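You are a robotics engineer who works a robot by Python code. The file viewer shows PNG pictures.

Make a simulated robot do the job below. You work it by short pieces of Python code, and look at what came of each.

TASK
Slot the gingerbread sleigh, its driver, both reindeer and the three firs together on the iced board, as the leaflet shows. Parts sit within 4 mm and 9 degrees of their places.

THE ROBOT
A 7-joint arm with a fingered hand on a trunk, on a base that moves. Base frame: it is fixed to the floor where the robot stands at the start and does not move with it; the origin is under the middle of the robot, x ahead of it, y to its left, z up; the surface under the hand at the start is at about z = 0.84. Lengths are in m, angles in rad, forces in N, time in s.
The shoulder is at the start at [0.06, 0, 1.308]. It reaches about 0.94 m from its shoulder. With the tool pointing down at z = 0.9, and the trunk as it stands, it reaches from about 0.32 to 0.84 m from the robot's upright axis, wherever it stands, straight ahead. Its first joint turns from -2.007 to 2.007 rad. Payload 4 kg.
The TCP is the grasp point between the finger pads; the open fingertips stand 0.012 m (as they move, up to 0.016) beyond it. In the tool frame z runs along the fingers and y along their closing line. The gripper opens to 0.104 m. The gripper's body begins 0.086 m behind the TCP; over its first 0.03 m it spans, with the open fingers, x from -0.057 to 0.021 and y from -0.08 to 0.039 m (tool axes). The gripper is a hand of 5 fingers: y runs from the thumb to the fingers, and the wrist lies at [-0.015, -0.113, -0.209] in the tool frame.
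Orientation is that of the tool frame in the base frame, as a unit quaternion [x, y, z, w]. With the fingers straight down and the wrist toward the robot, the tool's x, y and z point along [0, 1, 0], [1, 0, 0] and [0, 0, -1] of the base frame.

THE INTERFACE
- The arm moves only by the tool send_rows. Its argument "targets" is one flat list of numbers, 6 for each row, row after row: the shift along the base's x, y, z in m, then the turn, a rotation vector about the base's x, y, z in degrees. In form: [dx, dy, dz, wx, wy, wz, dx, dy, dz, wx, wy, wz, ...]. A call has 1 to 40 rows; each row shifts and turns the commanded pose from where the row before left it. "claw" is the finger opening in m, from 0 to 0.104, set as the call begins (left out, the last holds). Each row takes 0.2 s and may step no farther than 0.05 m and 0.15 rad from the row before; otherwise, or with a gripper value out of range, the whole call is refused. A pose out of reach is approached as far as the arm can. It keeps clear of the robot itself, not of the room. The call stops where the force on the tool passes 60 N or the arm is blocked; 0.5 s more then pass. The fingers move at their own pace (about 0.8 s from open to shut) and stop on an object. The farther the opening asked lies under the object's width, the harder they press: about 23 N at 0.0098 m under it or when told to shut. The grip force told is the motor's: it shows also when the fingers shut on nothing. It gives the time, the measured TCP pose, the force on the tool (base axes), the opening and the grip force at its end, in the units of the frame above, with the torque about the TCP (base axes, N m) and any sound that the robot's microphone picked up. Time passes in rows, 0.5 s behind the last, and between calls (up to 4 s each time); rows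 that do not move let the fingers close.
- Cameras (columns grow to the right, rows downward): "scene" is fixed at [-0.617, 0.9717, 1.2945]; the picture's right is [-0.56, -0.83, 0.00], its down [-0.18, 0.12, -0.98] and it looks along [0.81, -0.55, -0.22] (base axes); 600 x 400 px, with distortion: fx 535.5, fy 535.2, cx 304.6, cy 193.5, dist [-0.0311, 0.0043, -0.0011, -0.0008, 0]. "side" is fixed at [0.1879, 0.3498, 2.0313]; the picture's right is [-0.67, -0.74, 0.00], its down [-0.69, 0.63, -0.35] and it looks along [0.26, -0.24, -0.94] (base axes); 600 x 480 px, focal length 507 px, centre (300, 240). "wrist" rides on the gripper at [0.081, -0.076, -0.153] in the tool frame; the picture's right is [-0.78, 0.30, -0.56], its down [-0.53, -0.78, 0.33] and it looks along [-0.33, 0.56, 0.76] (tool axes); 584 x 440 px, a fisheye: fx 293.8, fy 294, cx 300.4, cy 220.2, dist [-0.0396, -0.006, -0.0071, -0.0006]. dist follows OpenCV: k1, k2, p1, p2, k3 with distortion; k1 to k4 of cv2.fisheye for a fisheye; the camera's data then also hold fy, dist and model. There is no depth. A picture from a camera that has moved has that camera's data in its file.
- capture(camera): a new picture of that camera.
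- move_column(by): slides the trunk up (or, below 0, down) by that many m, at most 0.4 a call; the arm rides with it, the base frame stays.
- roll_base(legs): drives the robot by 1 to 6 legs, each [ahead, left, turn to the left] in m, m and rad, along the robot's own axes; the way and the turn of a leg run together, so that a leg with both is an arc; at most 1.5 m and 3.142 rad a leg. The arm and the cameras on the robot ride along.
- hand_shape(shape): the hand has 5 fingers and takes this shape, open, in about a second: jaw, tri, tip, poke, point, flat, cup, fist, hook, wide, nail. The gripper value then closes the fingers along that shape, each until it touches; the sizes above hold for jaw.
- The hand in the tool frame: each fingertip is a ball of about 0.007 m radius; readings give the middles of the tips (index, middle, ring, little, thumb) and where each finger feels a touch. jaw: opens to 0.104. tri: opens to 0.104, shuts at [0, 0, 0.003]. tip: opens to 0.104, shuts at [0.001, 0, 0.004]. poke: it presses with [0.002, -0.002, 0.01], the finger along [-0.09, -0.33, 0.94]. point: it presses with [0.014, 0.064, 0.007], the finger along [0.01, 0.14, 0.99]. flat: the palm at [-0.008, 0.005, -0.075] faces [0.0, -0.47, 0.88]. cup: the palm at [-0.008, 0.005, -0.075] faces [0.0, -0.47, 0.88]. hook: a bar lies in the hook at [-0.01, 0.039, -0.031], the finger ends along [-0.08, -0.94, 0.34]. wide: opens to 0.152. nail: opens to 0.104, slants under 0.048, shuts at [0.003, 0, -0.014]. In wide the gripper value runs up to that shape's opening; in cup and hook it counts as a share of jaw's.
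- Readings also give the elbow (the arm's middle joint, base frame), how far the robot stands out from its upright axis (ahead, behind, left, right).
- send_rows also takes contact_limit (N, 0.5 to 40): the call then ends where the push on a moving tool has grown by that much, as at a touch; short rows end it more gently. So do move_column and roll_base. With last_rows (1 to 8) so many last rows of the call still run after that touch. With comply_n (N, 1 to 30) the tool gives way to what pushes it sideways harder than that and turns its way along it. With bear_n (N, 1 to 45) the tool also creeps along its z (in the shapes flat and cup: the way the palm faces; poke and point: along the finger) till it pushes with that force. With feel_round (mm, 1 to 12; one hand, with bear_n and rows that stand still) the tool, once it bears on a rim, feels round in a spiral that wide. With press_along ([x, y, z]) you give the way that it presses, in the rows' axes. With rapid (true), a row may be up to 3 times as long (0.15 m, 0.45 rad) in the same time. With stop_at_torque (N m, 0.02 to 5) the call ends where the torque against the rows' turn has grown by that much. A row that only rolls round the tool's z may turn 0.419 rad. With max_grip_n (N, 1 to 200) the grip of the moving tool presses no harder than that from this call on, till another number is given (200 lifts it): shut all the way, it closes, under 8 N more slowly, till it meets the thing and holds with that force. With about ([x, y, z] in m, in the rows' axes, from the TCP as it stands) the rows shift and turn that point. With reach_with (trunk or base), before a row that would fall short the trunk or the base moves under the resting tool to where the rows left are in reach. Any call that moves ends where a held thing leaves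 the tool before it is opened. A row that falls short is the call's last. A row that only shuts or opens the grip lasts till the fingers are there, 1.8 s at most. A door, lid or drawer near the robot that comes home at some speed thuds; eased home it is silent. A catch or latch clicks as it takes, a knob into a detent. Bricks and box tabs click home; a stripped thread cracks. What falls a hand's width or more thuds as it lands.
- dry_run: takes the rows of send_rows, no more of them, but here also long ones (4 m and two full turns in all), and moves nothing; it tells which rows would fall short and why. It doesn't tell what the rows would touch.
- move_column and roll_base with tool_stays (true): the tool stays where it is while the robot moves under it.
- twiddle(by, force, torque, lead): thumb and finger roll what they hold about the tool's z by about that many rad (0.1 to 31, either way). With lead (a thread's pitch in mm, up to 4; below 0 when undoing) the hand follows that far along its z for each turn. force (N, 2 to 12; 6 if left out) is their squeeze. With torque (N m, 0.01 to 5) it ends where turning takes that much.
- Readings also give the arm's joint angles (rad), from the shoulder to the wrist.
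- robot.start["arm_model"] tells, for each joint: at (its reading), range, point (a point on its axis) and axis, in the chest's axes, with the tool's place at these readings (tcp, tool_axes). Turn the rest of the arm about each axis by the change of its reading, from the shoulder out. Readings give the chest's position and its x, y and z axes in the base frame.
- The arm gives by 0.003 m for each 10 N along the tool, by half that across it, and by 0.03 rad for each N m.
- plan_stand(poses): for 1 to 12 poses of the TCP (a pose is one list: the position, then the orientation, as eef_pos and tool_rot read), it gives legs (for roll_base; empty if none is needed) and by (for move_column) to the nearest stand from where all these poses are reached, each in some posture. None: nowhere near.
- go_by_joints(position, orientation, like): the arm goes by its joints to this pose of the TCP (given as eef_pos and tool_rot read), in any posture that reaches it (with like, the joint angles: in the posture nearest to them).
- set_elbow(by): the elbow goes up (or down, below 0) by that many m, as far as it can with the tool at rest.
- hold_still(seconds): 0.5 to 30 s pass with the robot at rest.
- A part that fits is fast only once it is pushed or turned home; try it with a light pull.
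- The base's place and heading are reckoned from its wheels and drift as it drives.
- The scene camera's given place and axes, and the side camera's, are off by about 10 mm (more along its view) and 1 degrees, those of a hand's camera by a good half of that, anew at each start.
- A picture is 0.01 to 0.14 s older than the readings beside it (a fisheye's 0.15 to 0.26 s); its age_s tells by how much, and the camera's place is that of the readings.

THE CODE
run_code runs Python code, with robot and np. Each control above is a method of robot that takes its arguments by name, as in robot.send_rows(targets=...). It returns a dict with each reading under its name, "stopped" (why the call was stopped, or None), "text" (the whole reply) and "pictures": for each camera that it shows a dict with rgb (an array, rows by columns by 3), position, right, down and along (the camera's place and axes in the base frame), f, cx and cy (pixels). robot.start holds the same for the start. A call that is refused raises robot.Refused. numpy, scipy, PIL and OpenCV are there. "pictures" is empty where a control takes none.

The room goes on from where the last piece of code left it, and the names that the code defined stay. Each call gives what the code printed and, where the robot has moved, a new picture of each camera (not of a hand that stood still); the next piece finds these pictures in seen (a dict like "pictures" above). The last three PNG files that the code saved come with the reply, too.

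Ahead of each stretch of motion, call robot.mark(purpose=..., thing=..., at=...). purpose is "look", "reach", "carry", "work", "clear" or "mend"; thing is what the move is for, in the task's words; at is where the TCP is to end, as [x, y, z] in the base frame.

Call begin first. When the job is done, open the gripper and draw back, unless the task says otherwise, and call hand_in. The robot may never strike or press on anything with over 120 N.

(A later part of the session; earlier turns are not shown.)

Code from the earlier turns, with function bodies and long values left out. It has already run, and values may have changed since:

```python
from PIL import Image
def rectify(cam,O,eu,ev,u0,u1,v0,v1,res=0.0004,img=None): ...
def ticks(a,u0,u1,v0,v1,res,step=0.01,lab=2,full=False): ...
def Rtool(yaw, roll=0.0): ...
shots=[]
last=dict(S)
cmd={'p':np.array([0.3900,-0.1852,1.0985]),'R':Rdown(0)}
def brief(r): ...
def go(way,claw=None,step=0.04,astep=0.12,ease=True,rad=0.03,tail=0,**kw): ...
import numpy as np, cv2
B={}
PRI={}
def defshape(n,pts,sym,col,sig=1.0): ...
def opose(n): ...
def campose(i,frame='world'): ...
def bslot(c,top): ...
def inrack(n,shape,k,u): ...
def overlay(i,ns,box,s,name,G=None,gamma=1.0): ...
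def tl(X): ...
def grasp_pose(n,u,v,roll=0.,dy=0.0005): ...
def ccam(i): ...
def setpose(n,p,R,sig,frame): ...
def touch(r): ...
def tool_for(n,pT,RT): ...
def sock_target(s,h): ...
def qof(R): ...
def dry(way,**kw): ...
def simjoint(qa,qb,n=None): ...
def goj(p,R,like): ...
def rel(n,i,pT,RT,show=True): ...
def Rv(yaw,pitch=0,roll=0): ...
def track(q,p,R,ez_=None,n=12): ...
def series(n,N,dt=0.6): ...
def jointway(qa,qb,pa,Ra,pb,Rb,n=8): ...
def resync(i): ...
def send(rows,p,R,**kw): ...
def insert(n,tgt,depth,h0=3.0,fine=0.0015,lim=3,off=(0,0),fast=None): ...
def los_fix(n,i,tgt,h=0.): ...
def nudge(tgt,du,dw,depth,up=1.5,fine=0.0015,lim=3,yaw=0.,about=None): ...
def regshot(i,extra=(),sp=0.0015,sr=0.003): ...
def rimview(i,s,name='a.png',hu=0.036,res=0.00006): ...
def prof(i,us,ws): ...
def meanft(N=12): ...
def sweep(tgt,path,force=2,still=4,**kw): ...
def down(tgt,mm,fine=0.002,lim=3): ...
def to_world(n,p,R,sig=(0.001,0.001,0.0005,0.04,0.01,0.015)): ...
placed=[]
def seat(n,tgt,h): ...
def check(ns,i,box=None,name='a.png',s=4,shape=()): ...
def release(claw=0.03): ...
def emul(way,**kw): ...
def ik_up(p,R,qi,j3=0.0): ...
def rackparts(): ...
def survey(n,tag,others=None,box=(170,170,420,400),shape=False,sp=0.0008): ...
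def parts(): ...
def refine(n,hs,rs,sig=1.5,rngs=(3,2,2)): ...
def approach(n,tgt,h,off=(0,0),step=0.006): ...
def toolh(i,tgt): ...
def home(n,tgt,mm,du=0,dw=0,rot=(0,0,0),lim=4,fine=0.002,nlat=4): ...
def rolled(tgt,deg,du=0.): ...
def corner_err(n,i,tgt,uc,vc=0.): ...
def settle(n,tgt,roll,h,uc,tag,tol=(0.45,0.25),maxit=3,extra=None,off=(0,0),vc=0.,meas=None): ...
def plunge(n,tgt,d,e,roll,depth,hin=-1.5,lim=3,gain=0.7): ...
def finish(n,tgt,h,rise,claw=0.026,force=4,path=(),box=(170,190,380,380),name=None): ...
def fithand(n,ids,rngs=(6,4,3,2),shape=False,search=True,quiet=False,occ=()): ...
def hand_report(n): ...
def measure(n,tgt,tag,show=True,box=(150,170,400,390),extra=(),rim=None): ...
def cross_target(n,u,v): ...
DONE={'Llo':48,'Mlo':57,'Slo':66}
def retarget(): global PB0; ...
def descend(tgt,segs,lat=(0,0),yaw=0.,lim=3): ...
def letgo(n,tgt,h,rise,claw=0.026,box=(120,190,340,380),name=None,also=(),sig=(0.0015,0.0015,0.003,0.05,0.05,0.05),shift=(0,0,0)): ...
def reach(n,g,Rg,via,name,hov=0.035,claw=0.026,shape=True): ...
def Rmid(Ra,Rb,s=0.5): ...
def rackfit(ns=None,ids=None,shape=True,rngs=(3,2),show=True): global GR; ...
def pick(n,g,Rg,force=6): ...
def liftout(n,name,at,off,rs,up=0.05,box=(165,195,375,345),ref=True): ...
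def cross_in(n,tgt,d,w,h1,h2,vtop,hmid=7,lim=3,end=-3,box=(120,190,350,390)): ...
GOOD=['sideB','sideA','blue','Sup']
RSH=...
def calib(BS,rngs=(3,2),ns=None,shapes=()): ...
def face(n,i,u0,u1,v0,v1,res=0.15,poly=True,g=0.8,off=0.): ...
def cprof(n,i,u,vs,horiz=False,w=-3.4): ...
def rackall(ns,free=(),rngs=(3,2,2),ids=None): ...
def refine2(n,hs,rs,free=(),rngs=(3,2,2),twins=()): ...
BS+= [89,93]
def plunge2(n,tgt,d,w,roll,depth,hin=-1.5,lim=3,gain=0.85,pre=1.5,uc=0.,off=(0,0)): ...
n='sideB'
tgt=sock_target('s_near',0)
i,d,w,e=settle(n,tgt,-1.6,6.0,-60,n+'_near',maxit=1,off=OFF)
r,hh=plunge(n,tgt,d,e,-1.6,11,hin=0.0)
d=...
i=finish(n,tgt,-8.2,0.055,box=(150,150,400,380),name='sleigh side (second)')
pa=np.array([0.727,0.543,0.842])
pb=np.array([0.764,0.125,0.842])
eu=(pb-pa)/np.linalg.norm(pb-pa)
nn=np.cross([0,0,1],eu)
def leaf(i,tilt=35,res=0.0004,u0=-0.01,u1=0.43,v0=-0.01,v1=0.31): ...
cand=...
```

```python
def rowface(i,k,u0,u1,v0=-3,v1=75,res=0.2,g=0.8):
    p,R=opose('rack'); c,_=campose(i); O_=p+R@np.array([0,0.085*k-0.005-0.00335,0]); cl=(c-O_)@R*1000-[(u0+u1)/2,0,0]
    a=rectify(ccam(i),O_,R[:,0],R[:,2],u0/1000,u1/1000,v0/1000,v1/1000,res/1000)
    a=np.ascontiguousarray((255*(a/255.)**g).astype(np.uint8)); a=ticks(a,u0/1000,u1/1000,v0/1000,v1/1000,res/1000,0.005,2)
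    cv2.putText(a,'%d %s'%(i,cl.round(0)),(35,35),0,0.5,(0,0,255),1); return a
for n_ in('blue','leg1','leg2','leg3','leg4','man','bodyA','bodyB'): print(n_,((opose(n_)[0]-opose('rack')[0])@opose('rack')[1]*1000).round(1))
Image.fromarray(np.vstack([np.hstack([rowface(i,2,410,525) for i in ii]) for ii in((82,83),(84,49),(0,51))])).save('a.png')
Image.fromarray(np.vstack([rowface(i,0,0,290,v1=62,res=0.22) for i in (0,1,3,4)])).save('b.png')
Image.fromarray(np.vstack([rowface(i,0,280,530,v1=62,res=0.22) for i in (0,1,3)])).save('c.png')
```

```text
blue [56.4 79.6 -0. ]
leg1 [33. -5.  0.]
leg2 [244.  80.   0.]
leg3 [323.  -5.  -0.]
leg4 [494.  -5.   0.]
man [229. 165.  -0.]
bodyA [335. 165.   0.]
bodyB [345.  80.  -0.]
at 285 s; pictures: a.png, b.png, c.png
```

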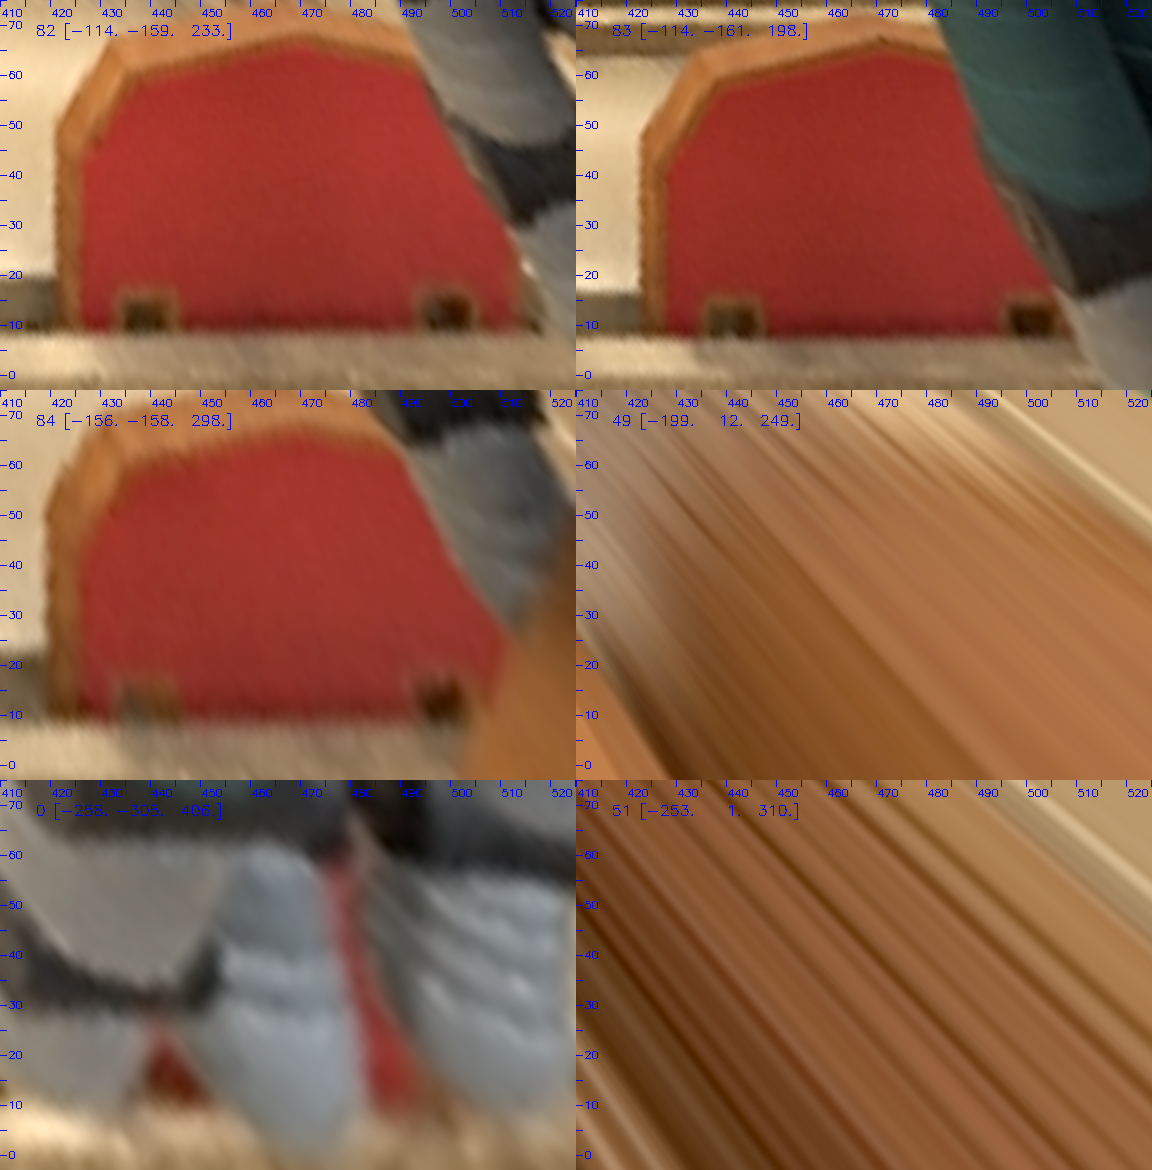

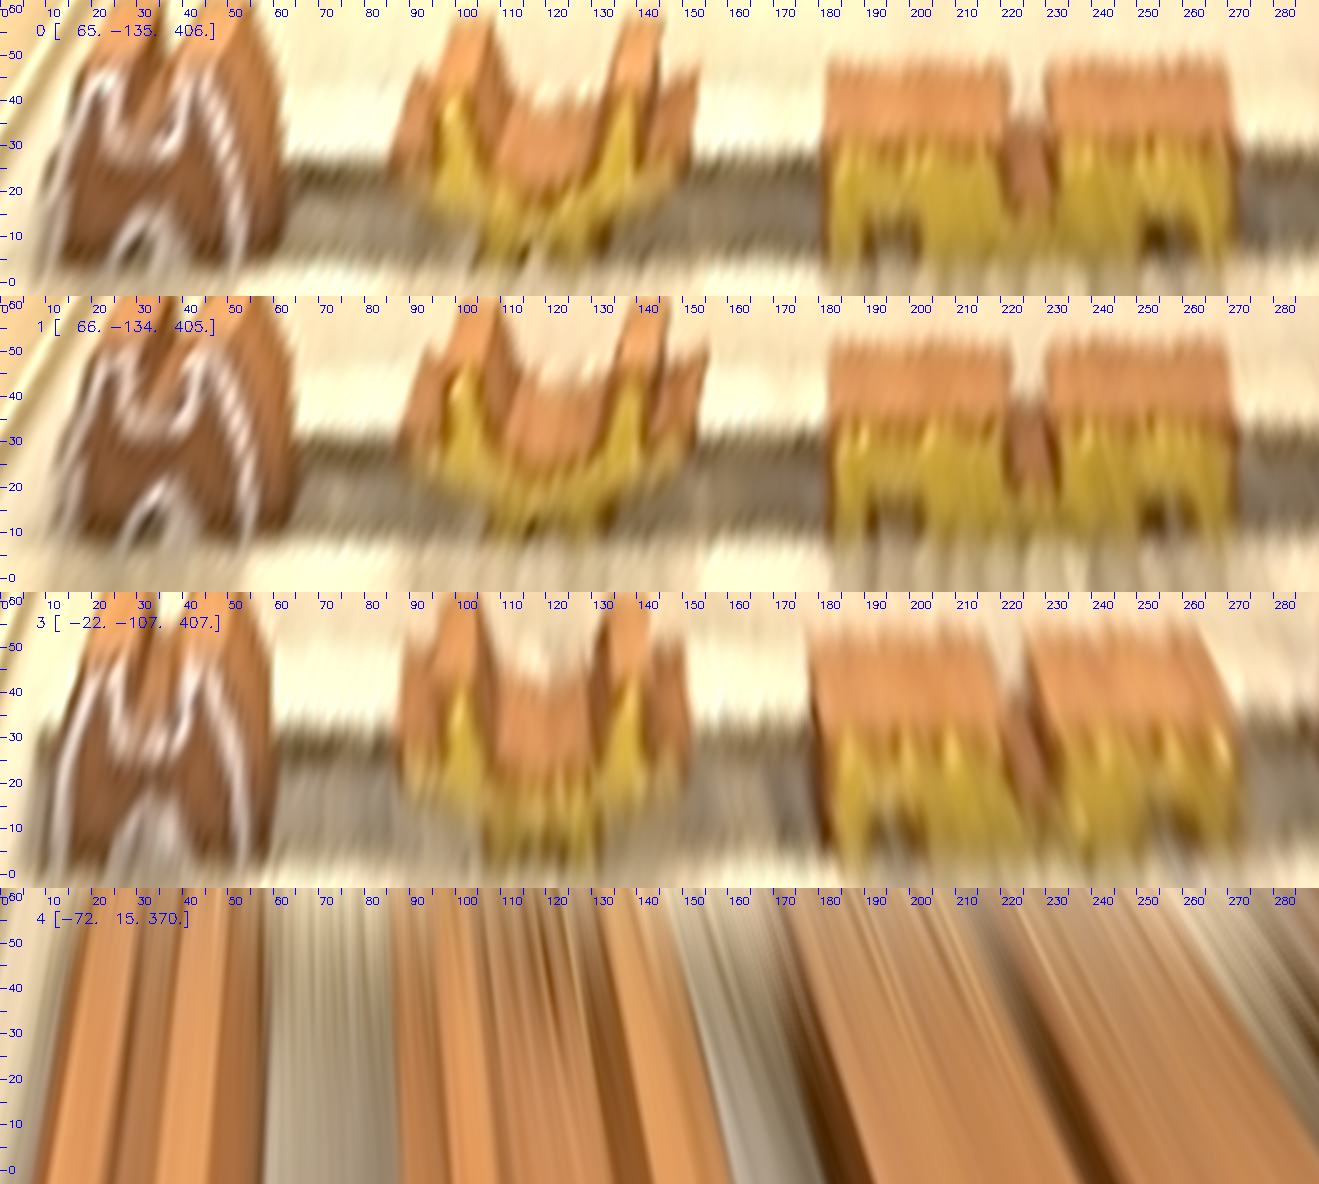

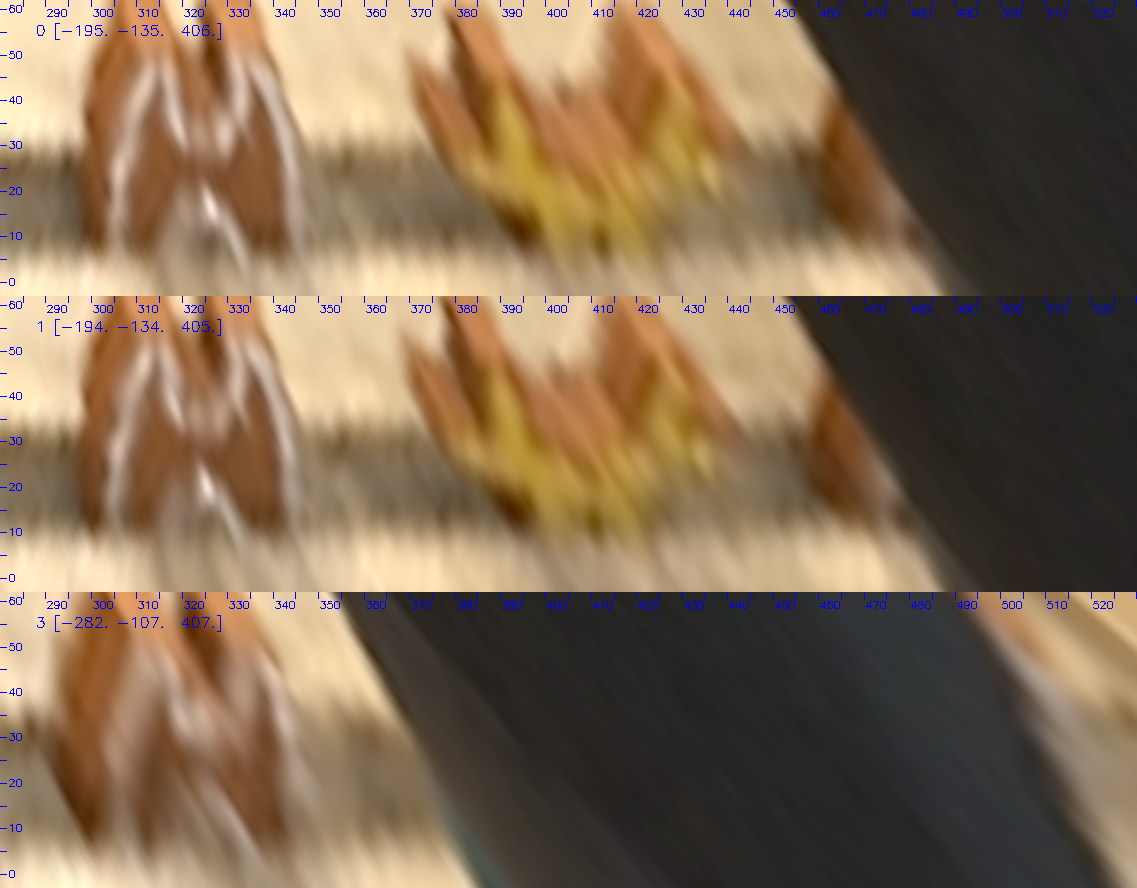

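```python
defshape('back',bslot(30,14.5)+[(45,0),(45,45),(35,62),(0,68)],1,'red',1.5)
defshape('seat',bslot(30,14.5)+[(45,0),(45,32),(6,32),(4.6,30),(4.6,19)],1,'yellow',1.5)
defshape('antler',[(4.6,8),(4.6,2),(6,0),(12,0),(14,10),(30,20),(32,30),(24,25),(23,42),(16,43),(14,28),(8,21)],1,'yellow',2.0)
for x in('back','seat','blue'):
    sg=PRI['sh:'+x][1].reshape(-1,2); sg[:6,0]=0.3; sg[[1,4],1]=0.3
PRI['sh:seat'][1].reshape(-1,2)[8:,0]=0.3
inrack('back','back',2,469); inrack('seat','seat',0,226); inrack('ant1','antler',0,119); inrack('ant2','antler',0,409)
for i in(92,100,102):
    if i not in RSH: RSH.append(i)
G=rackall(['back','seat','blue'],['ice:yellow','ice:blue'],rngs=(4,3,2,2))
a=overlay(82,['back'],(250,170,370,290),5,None,G); b=overlay(0,['seat','ant1','leg1'],(150,190,310,310),5,None,G); Image.fromarray(np.hstack([a,b])).save('a.png')
overlay(58,['seat','ant1','leg1'],(30,260,360,440),4,'b.png',G);
```

```text
seat@0:81/93 0.14 blue@0:65/82 0.13 back@3:18/26 0.26 seat@3:79/89 0.15 blue@3:77/98 0.12 seat@4:81/81 0.25 blue@4:79/110 0.12 back@5:43/43 0.26 blue@5:67/97 0.26 back@49:115/115 0.21 back@51:88/89 0.40 seat@58:132/133 0.20 blue@58:177/217 0.13 seat@60:104/104 0.21 blue@60:137/174 0.10 back@75:39/39 0.33 blue@75:9/26 0.76 blue@77:28/82 0.13 back@82:118/137 0.11 back@84:91/110 0.17 seat@84:62/62 0.21 blue@90:162/165 0.29 back@92:8/8 0.22 blue@92:72/128 0.13 back@100:40/41 0.24 blue@100:10/16 0.67 back@102:53/54 0.30 blue@102:89/168 0.14
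back [[24.0, 0.0], [25.4, 2.0], [25.4, 14.2], [34.6, 14.3], [34.6, 2.0], [36.0, 0.0], [45.5, -0.0], [45.4, 43.0], [33.7, 60.7], [-0.0, 68.4]]
seat [[24.0, 0.0], [25.4, 2.0], [25.4, 14.7], [34.6, 14.7], [34.6, 2.0], [36.0, 0.0], [46.3, 0.0], [45.7, 32.4], [5.9, 32.7], [4.6, 30.7], [4.6, 18.5]]
blue [[24.0, -0.0], [25.4, 2.0], [25.2, 16.1], [34.8, 16.1], [34.3, 1.9], [36.0, 0.0], [42.6, 0.0], [45.6, 32.1], [22.9, 36.2], [-0.0, 49.3]]
back [ 0.6257 -0.4241  0.8459] [ 0.92 -0.    0.45]
seat [ 0.4317 -0.1991  0.8458] [1.96 0.02 0.24]
blue [ 0.4979 -0.0212  0.8459] [-0.95 -0.09 -0.09]
{'ice:yellow': array([1.42, 0.2 , 2.5 , 0.5 ]), 'ice:blue': array([1.57, 0.21, 2.5 , 0.5 ])}
at 285 s; pictures: a.png, b.png
```

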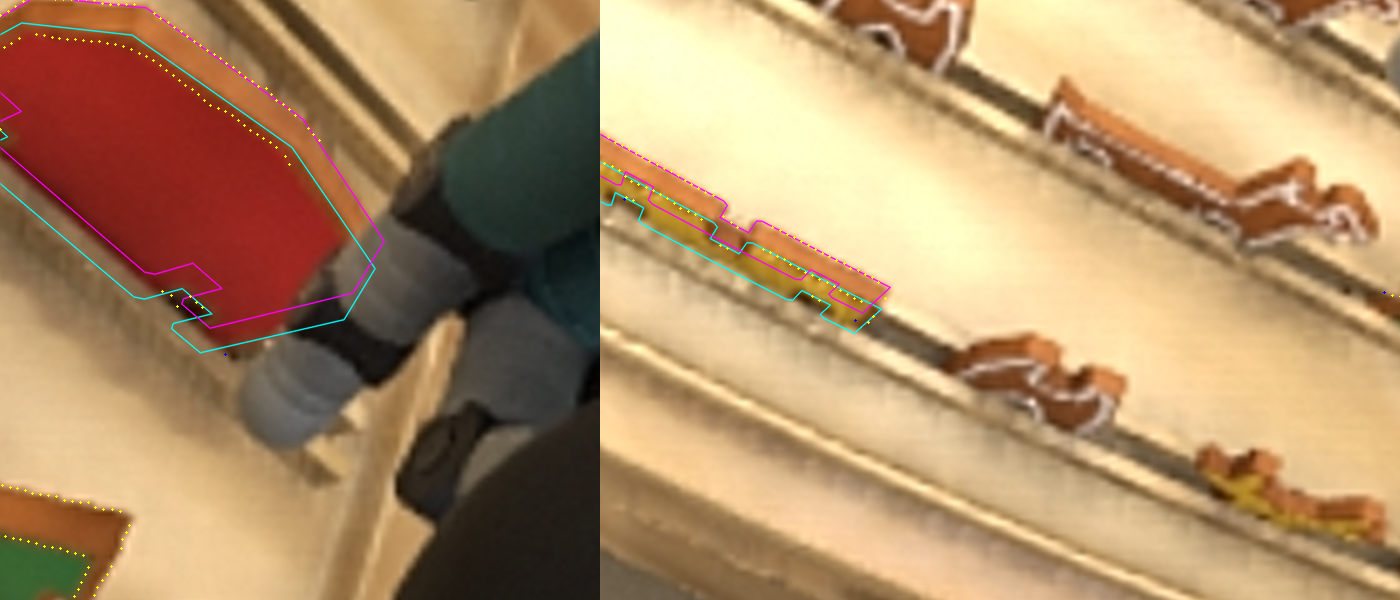

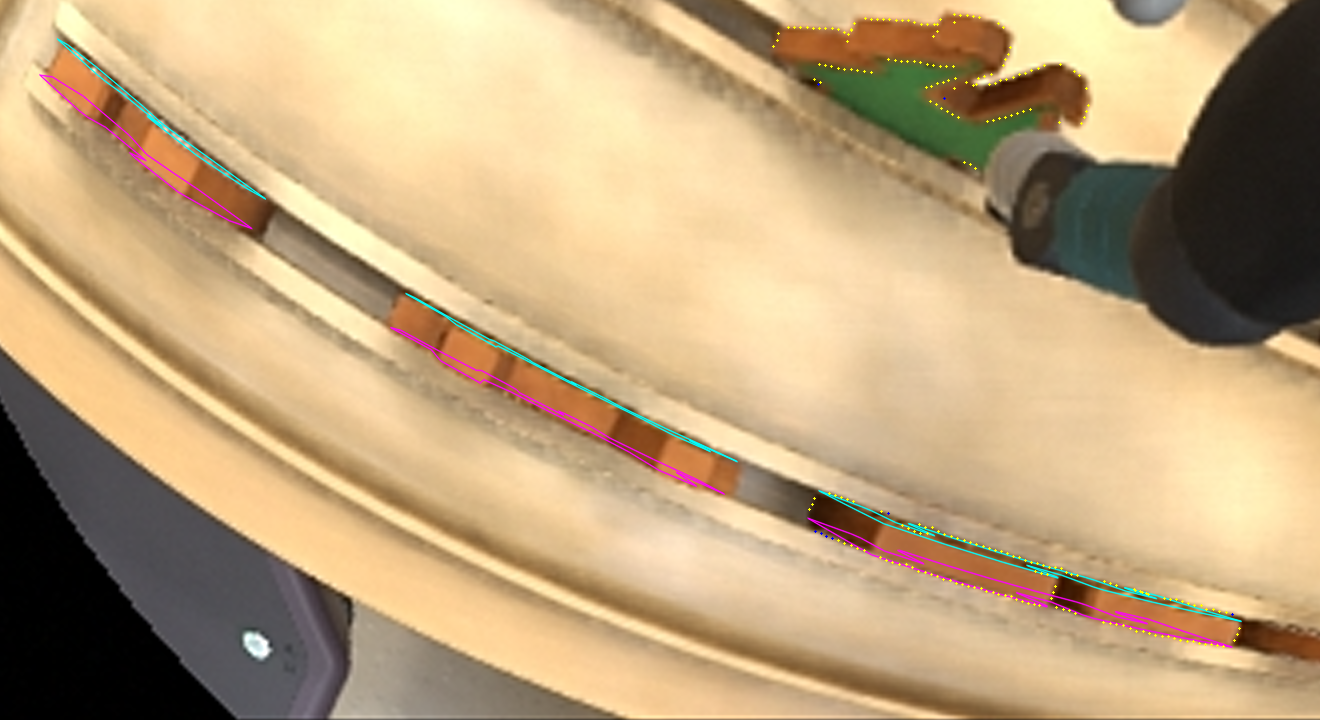

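```python
B['sh:blue'].reshape(-1,2)[6,0]=45.3; B['sh:blue'].reshape(-1,2)[[2,3],1]=14.5
for x in('back','seat','blue'):
    PRI['sh:'+x][0].reshape(-1,2)[6,0]=45.3; PRI['sh:'+x][1].reshape(-1,2)[6,0]=0.2
for m in rackparts(): PRI['po:'+m][1][3]=0.01; B['po:'+m][3]=0
G=rackall(['back','seat','blue'],['ice:yellow','ice:blue'],rngs=(2,2))
GOOD+=['back','seat']
def sleigh_target(u,v):
    (pa_,Ra),(pb_,Rb)=opose('sideA'),opose('sideB'); X=np.array([u,0,v])/1000
    a,b=pa_+Ra@X,pb_+Rb@X; a2,b2=pa_+Ra@[u/1000,0,0.04],pb_+Rb@[u/1000,0,0.04]; e=(a2-b2); z=opose('board')[1][:,2]; e-=z*(e@z); e/=np.linalg.norm(e)
    return (a+b)/2,np.c_[e,np.cross(z,e),z]
n='seat'; tgt=sleigh_target(0,15.3); print(tgt[0],np.degrees(np.arctan2(tgt[1][1,1],tgt[1][0,1])))
g,Rg=grasp_pose(n,0,23)
via=[(np.array([0.47,0.44,0.975]),None),(np.array([0.46,0.05,0.975]),Rg)]
way=via+[(g+[0,0.004,0.06],Rg),(g+[0,0,0.035],Rg),(g,Rg)]
emul(way,rad=0.05); dry(way,rad=0.05)
A=Rtool(95.1); a=tgt[0]+[0,0,0.027]
way2=way+[(g+[0,0,0.05],Rg),(g+[0.005,0.04,0.09],Rg),(np.array([0.49,0.25,0.98]),Rmid(Rg,A,0.7)),(a+[0,-0.04,0.085],A),(a+[0,0,0.05],A),(a,A)]
emul(way2,rad=0.05); dry(way2,rad=0.05,step=0.08,astep=0.2)
```

```text
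seat@0:80/93 0.15 blue@0:68/84 0.16 back@3:18/26 0.24 seat@3:79/89 0.16 blue@3:76/96 0.15 seat@4:80/80 0.27 blue@4:80/108 0.13 back@5:43/43 0.23 blue@5:64/97 0.26 back@49:114/114 0.23 back@51:49/89 0.64 seat@58:136/137 0.24 blue@58:179/213 0.12 seat@60:102/102 0.22 blue@60:130/166 0.12 back@75:38/38 0.32 blue@75:11/30 0.15 blue@77:28/81 0.16 back@82:118/137 0.12 back@84:91/109 0.16 seat@84:63/63 0.22 blue@90:162/165 0.32 back@92:8/8 0.17 blue@92:70/129 0.28 back@100:39/39 0.23 blue@100:12/15 0.24 back@102:56/56 0.33 blue@102:81/163 0.14
back [[24.0, -0.0], [25.3, 2.0], [25.4, 14.3], [34.6, 14.4], [34.6, 2.0], [36.0, 0.0], [45.4, -0.0], [45.4, 42.9], [33.6, 60.6], [0.0, 68.3]]
seat [[24.0, 0.0], [25.4, 2.0], [25.4, 14.5], [34.6, 14.4], [34.6, 2.0], [36.0, 0.0], [45.6, -0.0], [45.8, 32.7], [6.0, 32.6], [4.6, 31.3], [4.6, 18.6]]
blue [[24.0, -0.0], [25.4, 2.0], [25.2, 16.1], [34.8, 16.1], [34.3, 1.9], [36.0, 0.0], [45.3, -0.0], [45.6, 32.2], [22.9, 36.3], [-0.0, 49.4]]
back [ 0.6255 -0.424   0.8459] [0.76 0.   0.47]
seat [ 0.4316 -0.1989  0.8457] [1.81 0.02 0.25]
blue [ 0.498  -0.0212  0.8458] [-0.91 -0.1  -0.11]
{'ice:yellow': array([1.45, 0.2 , 2.5 , 0.5 ]), 'ice:blue': array([1.8 , 0.18, 2.5 , 0.5 ])}
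[0.50353327 0.54251404 0.86997171] 94.89003599130487
emul end [ 0.95  0.95  0.03  1.86 -1.52 -0.52  0.58] lo [-1.6  0.5 -1.1  1.4 -1.7 -0.5 -0.1] hi [1.  1.3 0.1 2.3 0.9 0.6 0.8]
dry: every row is in reach
emul end [-0.54  1.14  0.18  1.24 -2.36 -0.58  1.45] lo [-1.6  0.5 -1.1  1.2 -2.4 -0.7 -0.1] hi [0.9 1.3 0.3 2.3 0.9 0.6 1.5]
dry: every row is in reach
at 285 s; pictures: scene, wrist, side
```

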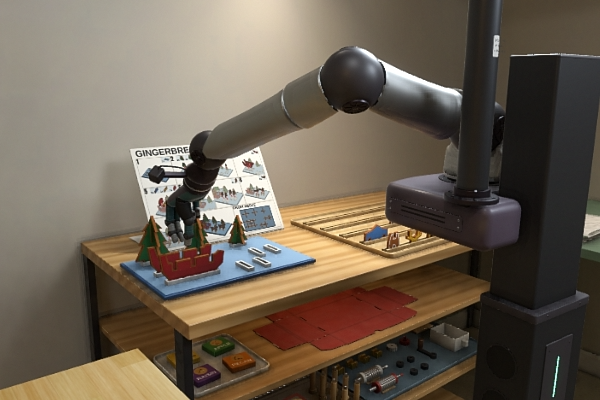

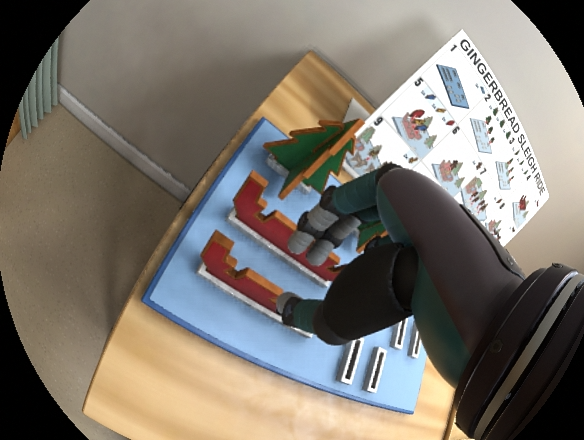

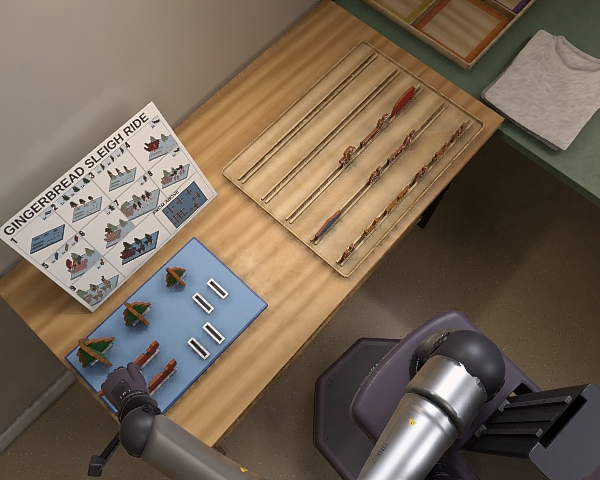

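```python
i=reach(n,g,Rg,via,'sleigh seat (yellow)',shape=True); print(i)
if i: Image.fromarray(face(n,i,-55,55,-3,45,res=0.12)).save('b.png')
```

```text
emul end [ 0.95  0.95  0.03  1.86 -1.52 -0.52  0.58] lo [-1.6  0.5 -1.1  1.4 -1.7 -0.5 -0.1] hi [1.  1.3 0.1 2.3 0.9 0.6 0.8]
dry: every row is in reach
t 290.7 pos [0.4312, -0.2004, 0.9088] err [-0.2 -1.5  1.1] rot err [ 0.17 -0.15 -0.05] F [-0.2, -0.1, 0.7] T [0.0, 0.0, 0.03] gap 0.0262 grip 0.1 | stopped: None
     ["joints allow a turn about the tool's z of: [0.0, -5.061]"]
[1.171, 0.88, 0.298, 1.899, -1.78, -0.353, 0.738]
blue@106:157/191 0.13 seat@106:122/140 0.18 [-0.2  0.  -0.6 -0.5  0.4  1.3]
seat [ 0.4316 -0.1989  0.8457] [1.81 0.04 0.22]
[[24.0, -0.0], [25.6, 2.0], [25.4, 15.4], [34.6, 15.7], [34.6, 2.0], [36.0, 0.0], [45.6, -0.0], [45.5, 32.9], [6.0, 32.5], [4.6, 31.3], [4.6, 18.0]]
106
at 291 s; pictures: scene, wrist, side, a.png, b.png
```

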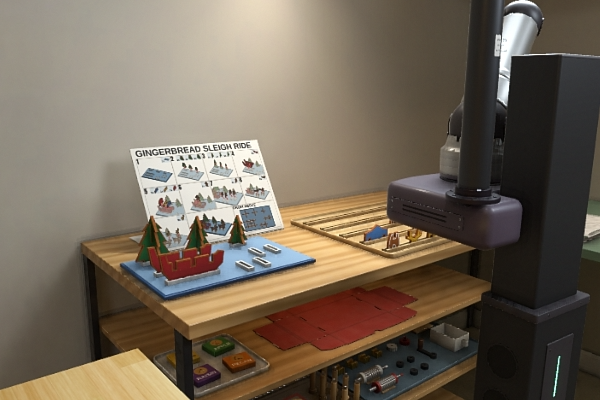

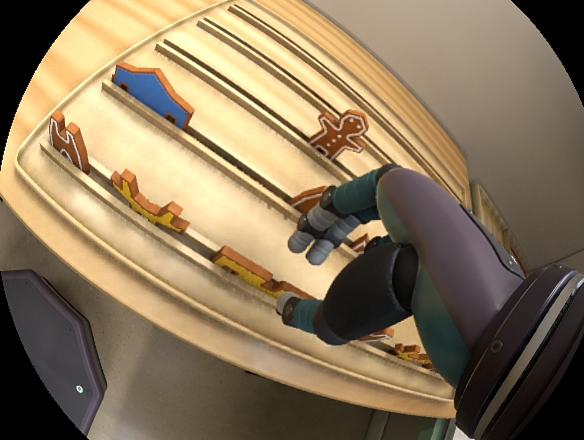

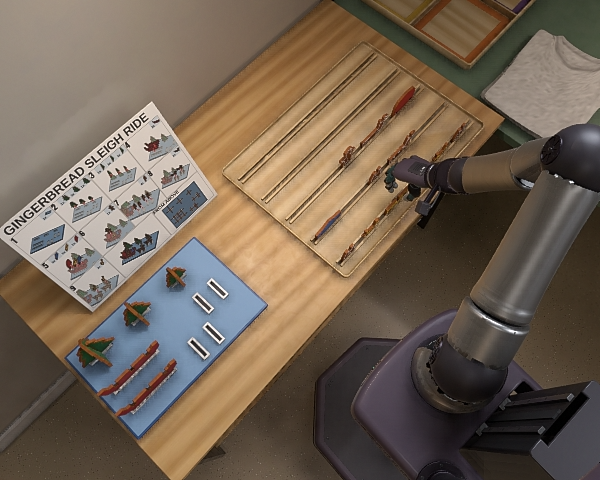

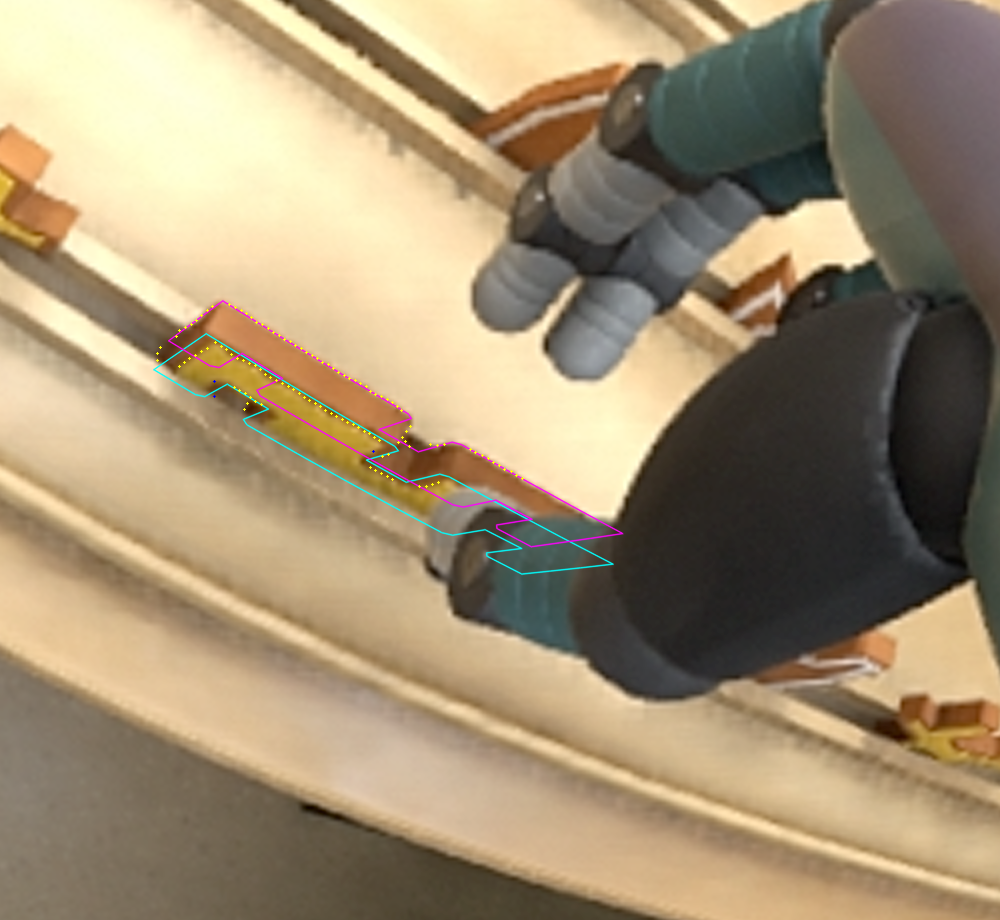

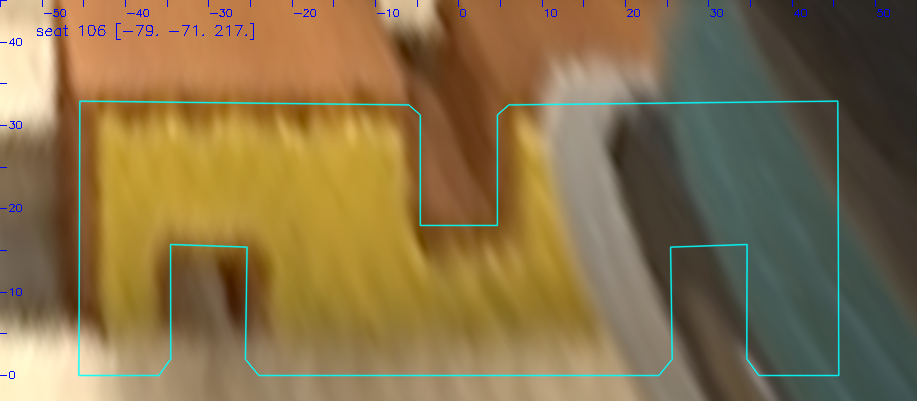

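```python
RSH.append(106)
g,Rg=grasp_pose(n,0,23)
i=pick(n,g,Rg); print(i,touch(last))
if i: i=liftout(n,'sleigh seat (yellow)',tgt[0]+[0,0,0.027],[0.005,0.04,0.09],None,up=0.06,box=(190,215,350,345),ref=False)
```

```text
t 292.5 pos [0.4335, -0.1985, 0.8729] err [2.1 0.4 0.2] rot err [ 0.17 -0.15 -0.05] F [0.6, 0.5, -0.1] T [0.01, 0.01, 0.0] gap 0.0262 grip 0.0 | stopped: None
     ["joints allow a turn about the tool's z of: [0.0, -5.061]"]
t 294.2 pos [0.4337, -0.1981, 0.8726] err [ 2.3  0.8 -0.1] rot err [ 0.25 -0.23 -0.05] F [1.3, 0.6, 0.1] T [0.01, -0.04, 0.02] gap 0.0011 grip 4.1 | stopped: None
     ['mean force: [0.28, 0.07, 0.06]', 'touch: [[0.0092, 0.0005, 0.0037], [-0.0092, 0.0015, 0.0038], -, -, [-0.0013, -0.006, 0.001]]', "joints allow a turn about the tool's z of: [0.0, -5.061]"]
seat in tool [-1.2 -0.5 28.6] turned [0. 0. 0.] pinch at [-1.2  0.9 24.5]
107 ['touch: [[0.0077, 0.0016, 0.004], [-0.0089, 0.0014, 0.0051], -, -, [-0.0013, -0.006, 0.0011]]']
t 296.5 pos [0.4375, -0.1568, 0.9609] err [ 0.4  0.9 -3.4] rot err [-0.27  0.   -0.11] F [-0.8, -0.7, -0.1] T [0.0, 0.03, 0.0] gap 0.0007 grip 4.3 | stopped: None
     ['touch: [[0.0084, 0.0015, 0.0043], [-0.0088, -0.0002, 0.004], -, -, [-0.0013, -0.0062, 0.0017]]', "joints allow a turn about the tool's z of: [0.0, -5.236]"]
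seat in tool [-1.2 -2.  27.5] turned [ 0.7  1.3 -0.9] pinch at [-1.8  2.6 23.4]
    seat@108:145/192 0.20
['touch: [[0.0081, 0.0005, 0.0045], [-0.0091, 0.0003, 0.0041], -, -, [-0.0011, -0.0066, 0.0021]]']
at 297 s; pictures: scene, wrist, side, a.png
```

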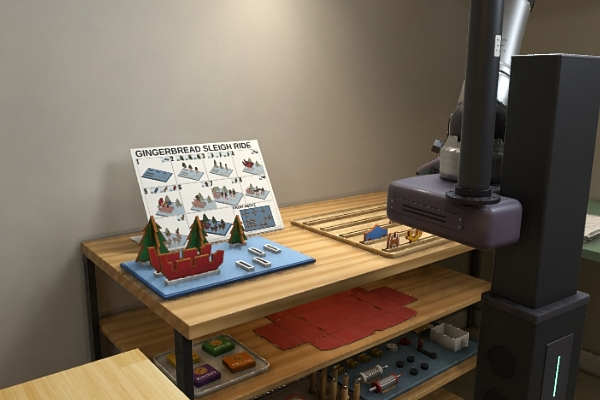

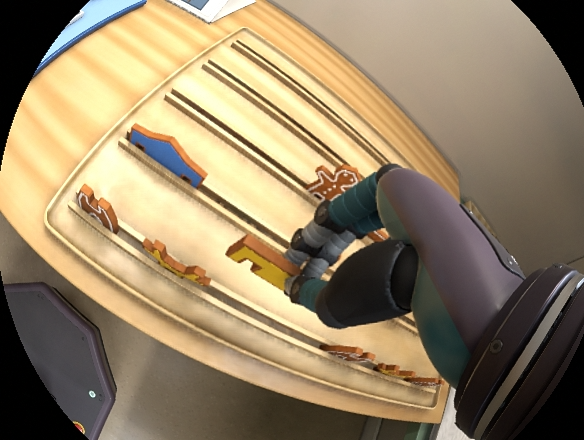

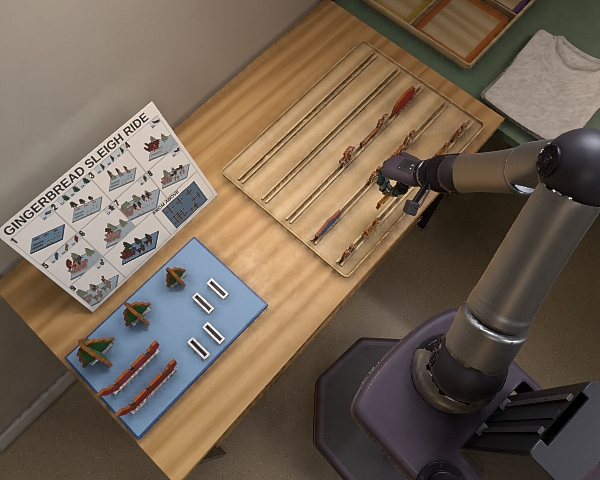

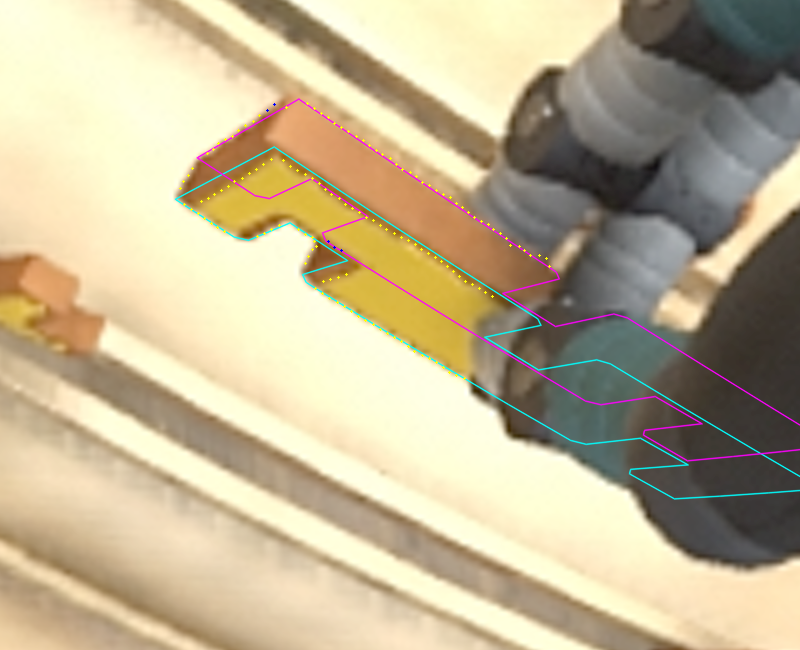

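```python
PRI['sh:seat'][1].reshape(-1,2)[6,0]=0.8
G=refine2(n,[108],[0,3,4,58,60,106],['ice:yellow'])
overlay(108,[n],(200,215,320,315),7,'b.png',None,gamma=0.8)
HZ=1000*(opose('sideA')[0][2]-tgt[0][2])+48; print('side top at h',HZ)
a,A=tool_for(n,tgt[0]+tgt[1][:,2]*(HZ+9)/1000,tgt[1])
way=[(np.array([0.485,0.22,0.98]),Rmid(cmd['R'],A,0.7)),(a+[0.003,-0.05,0.035],A),(a+[0,0,0.012],A),(a,A)]
emul(way,rad=0.05)
if dry(way,rad=0.05):
    r=go(way,rad=0.05); print(r['joint angles'])
    i,d,w=measure(n,tgt,n+'_hover',extra=placed,box=(150,170,380,380))
```

```text
seat_108@108:153/191 0.12 seat_r@0:82/94 0.22 seat_r@3:82/92 0.19 seat_r@4:80/80 0.23 seat_r@58:136/137 0.24 seat_r@60:102/102 0.20 seat_r@106:124/142 0.22
[[24.0, -0.0], [25.8, 1.9], [25.3, 16.4], [34.7, 15.6], [34.6, 2.0], [36.0, 0.0], [45.6, -0.0], [45.4, 33.1], [6.0, 32.7], [4.5, 31.4], [4.6, 18.3]] {'ice:yellow': array([2.15, 0.2 , 2.5 , 0.5 ])}
seat in tool [-1.6 -2.2 27.2] turned [ 0.6 -0.4 -1.7] pinch at [-1.6  2.7 23.1]
side top at h 32.57738426208019
emul end [-0.53  1.07  0.23  1.23 -2.57 -0.63  1.65] lo [-0.5  0.6  0.2  1.2 -2.6 -0.7  0.9] hi [ 1.1  1.1  0.5  2.1 -1.8 -0.3  1.7]
dry: every row is in reach
t 302.2 pos [0.5031, 0.5466, 0.9361] err [ 1.3  0.8 -2.6] rot err [ 0.28  0.03 -0.34] F [-0.8, -0.1, -0.3] T [-0.03, -0.01, -0.01] gap 0.0 grip 4.4 | stopped: None
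     ['touch: [[0.0103, 0.0007, 0.0038], [-0.0077, 0.0003, 0.0056], -, -, [-0.0014, -0.0068, 0.0036]]', "joints allow a turn about the tool's z of: [1.222, -1.222]"]
[-0.59, 1.063, 0.126, 1.232, -2.428, -0.649, 1.564]
seat in tool [-1.3 -2.3 27.8] turned [ 0.6  0.5 -3.7] pinch at [-1.7  2.8 23.7]
    seat@109:148/191 0.17
    board fit 1190 0.17 [-0.4  0.6 -0.1 -1.9 -0.2 -0.1] tool [-1.36  3.34 65.37]
REL seat offset u,w,v mm [-0.1  -0.12 37.66] rot deg [ 0.27  0.75 -2.31]
at 303 s; pictures: scene, wrist, side, b.png, a.png
```

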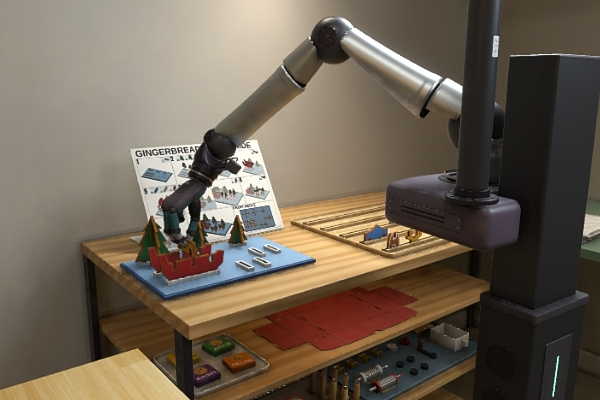

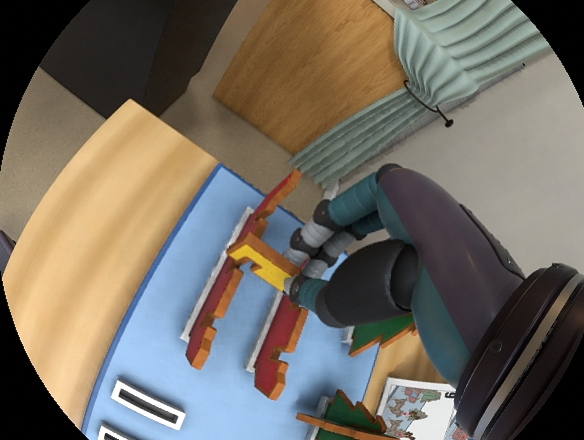

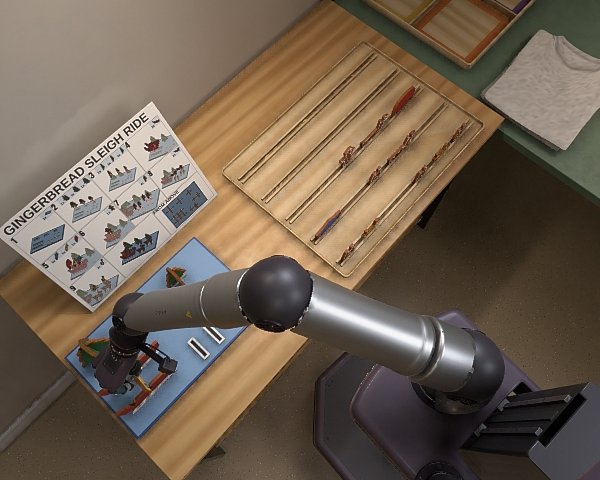

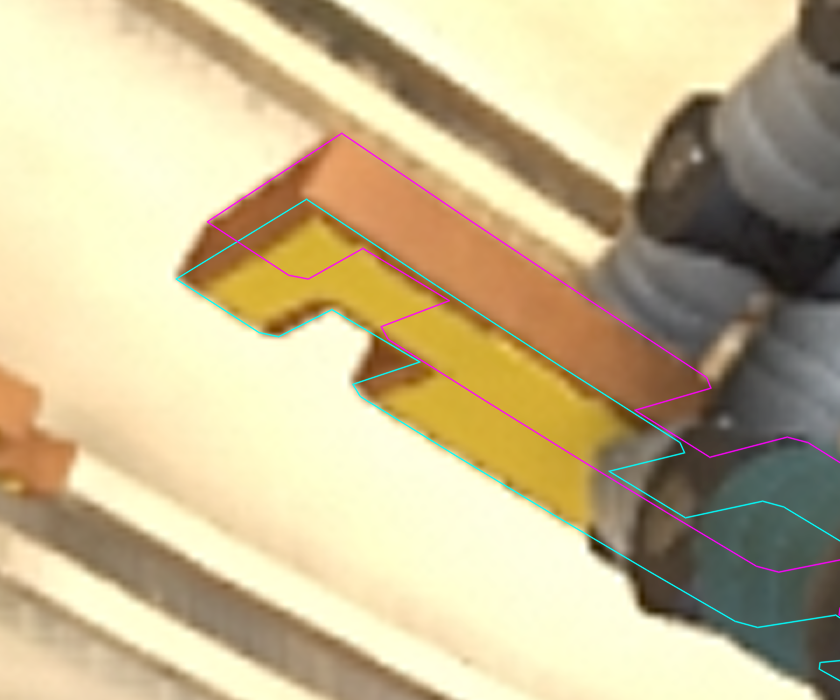

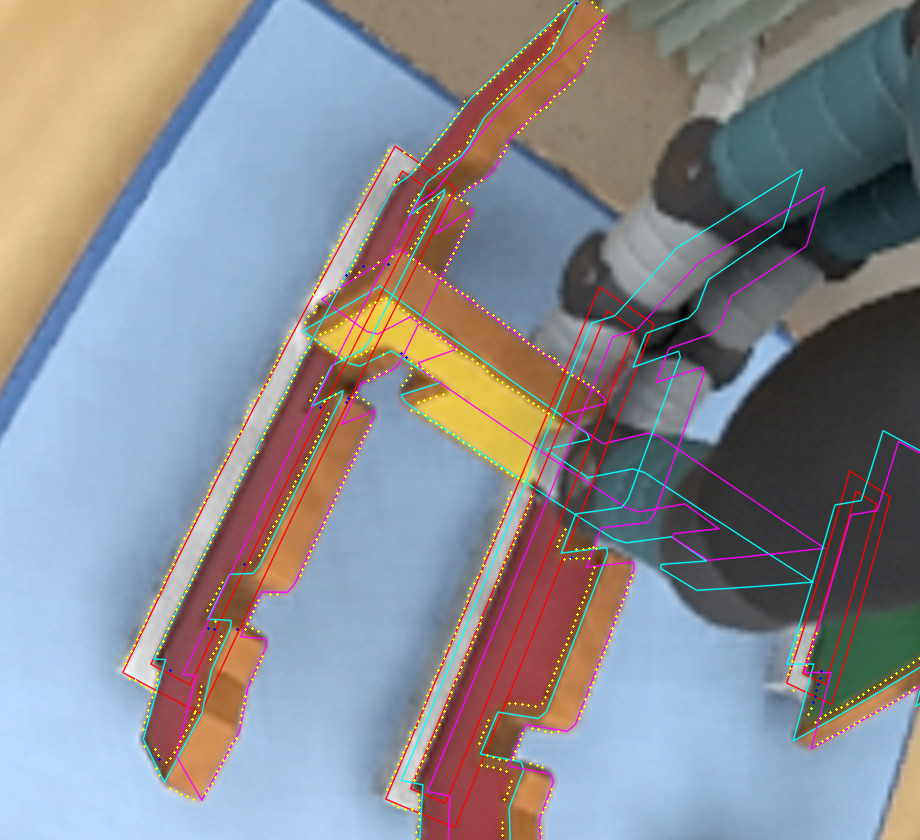

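```python
def cross2(n,tgt,d,w,h1,h2,end=-4,lim=3,off=(0,0),g=0.8):
    segs=[(max(d[2]-h1-1.5,1),max(d[2]-h1-1.5,1)/2+1e-6),(5.5,1.9),(h1-4-h2-2.5,3.5),(6.5,1.7),(h2-4-3,3.0),(3-end,1.5)]
    r,dz=descend(tgt,[s for s in segs if s[0]>0.3],lat=(-g*(d[0]-off[0]),-g*(d[1]-off[1])),yaw=-w[2] if abs(w[2])>0.6 else 0,lim=lim); print('   now at about h',round(d[2]-dz,1)); return r,d[2]-dz
r,hh=cross2(n,tgt,d,w,HZ,14.5)
i,d,w=measure(n,tgt,n+'_in',extra=placed,box=(150,170,380,380)); brief(last)
```

```text
t 307.6 pos [0.5028, 0.5447, 0.8972] err [0. 0. 0.] rot err [-0.03  0.13  0.06] F [-0.6, -0.3, 1.1] T [0.0, -0.01, 0.0] gap 0.0 grip 6.1 | stopped: stopped in row 21: the force on the tool changed by as much as was asked; the commanded pose now lies on the row's line, as far along as the tool got
     ['touch: [[0.0096, 0.0008, 0.0036], [-0.0083, 0.0, 0.0041], -, -, [-0.0015, -0.0075, 0.0031]]', "joints allow a turn about the tool's z of: [1.396, -1.047]", "stopped in row 21: the force on the tool changed by as much as was asked; the commanded pose now lies on the row's line, as far along as the tool got"]
   went down 38.9
   now at about h -1.2
seat in tool [-1.9 -1.1 28.8] turned [ 0.9 -0.8 -2.7] pinch at [-1.7  1.8 24.7]
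    seat@110:110/148 0.16
    board fit 1159 0.37 [ 0.2  2.3  0.5 -5.3  3.4 -2.2] tool [-2.14  2.65 27.48]
REL seat offset u,w,v mm [-0.39  0.28 -1.25] rot deg [ 0.28 -0.1   1.02]
t 308.2 pos [0.5026, 0.5445, 0.8973] err [ 1.4 -0.5 -0.2] rot err [ 0.43 -0.3   0.02] F [-0.3, 2.2, 0.7] T [0.03, 0.01, 0.01] gap 0.0 grip 6.3 | stopped: None
     ['mean force: [-0.03, 1.1, 0.11]', 'touch: [[0.009, 0.0007, 0.0044], [-0.0074, 0.0001, 0.0033], -, -, [-0.0008, -0.0077, 0.0031]]']
at 308 s; pictures: scene, wrist, side, a.png
```

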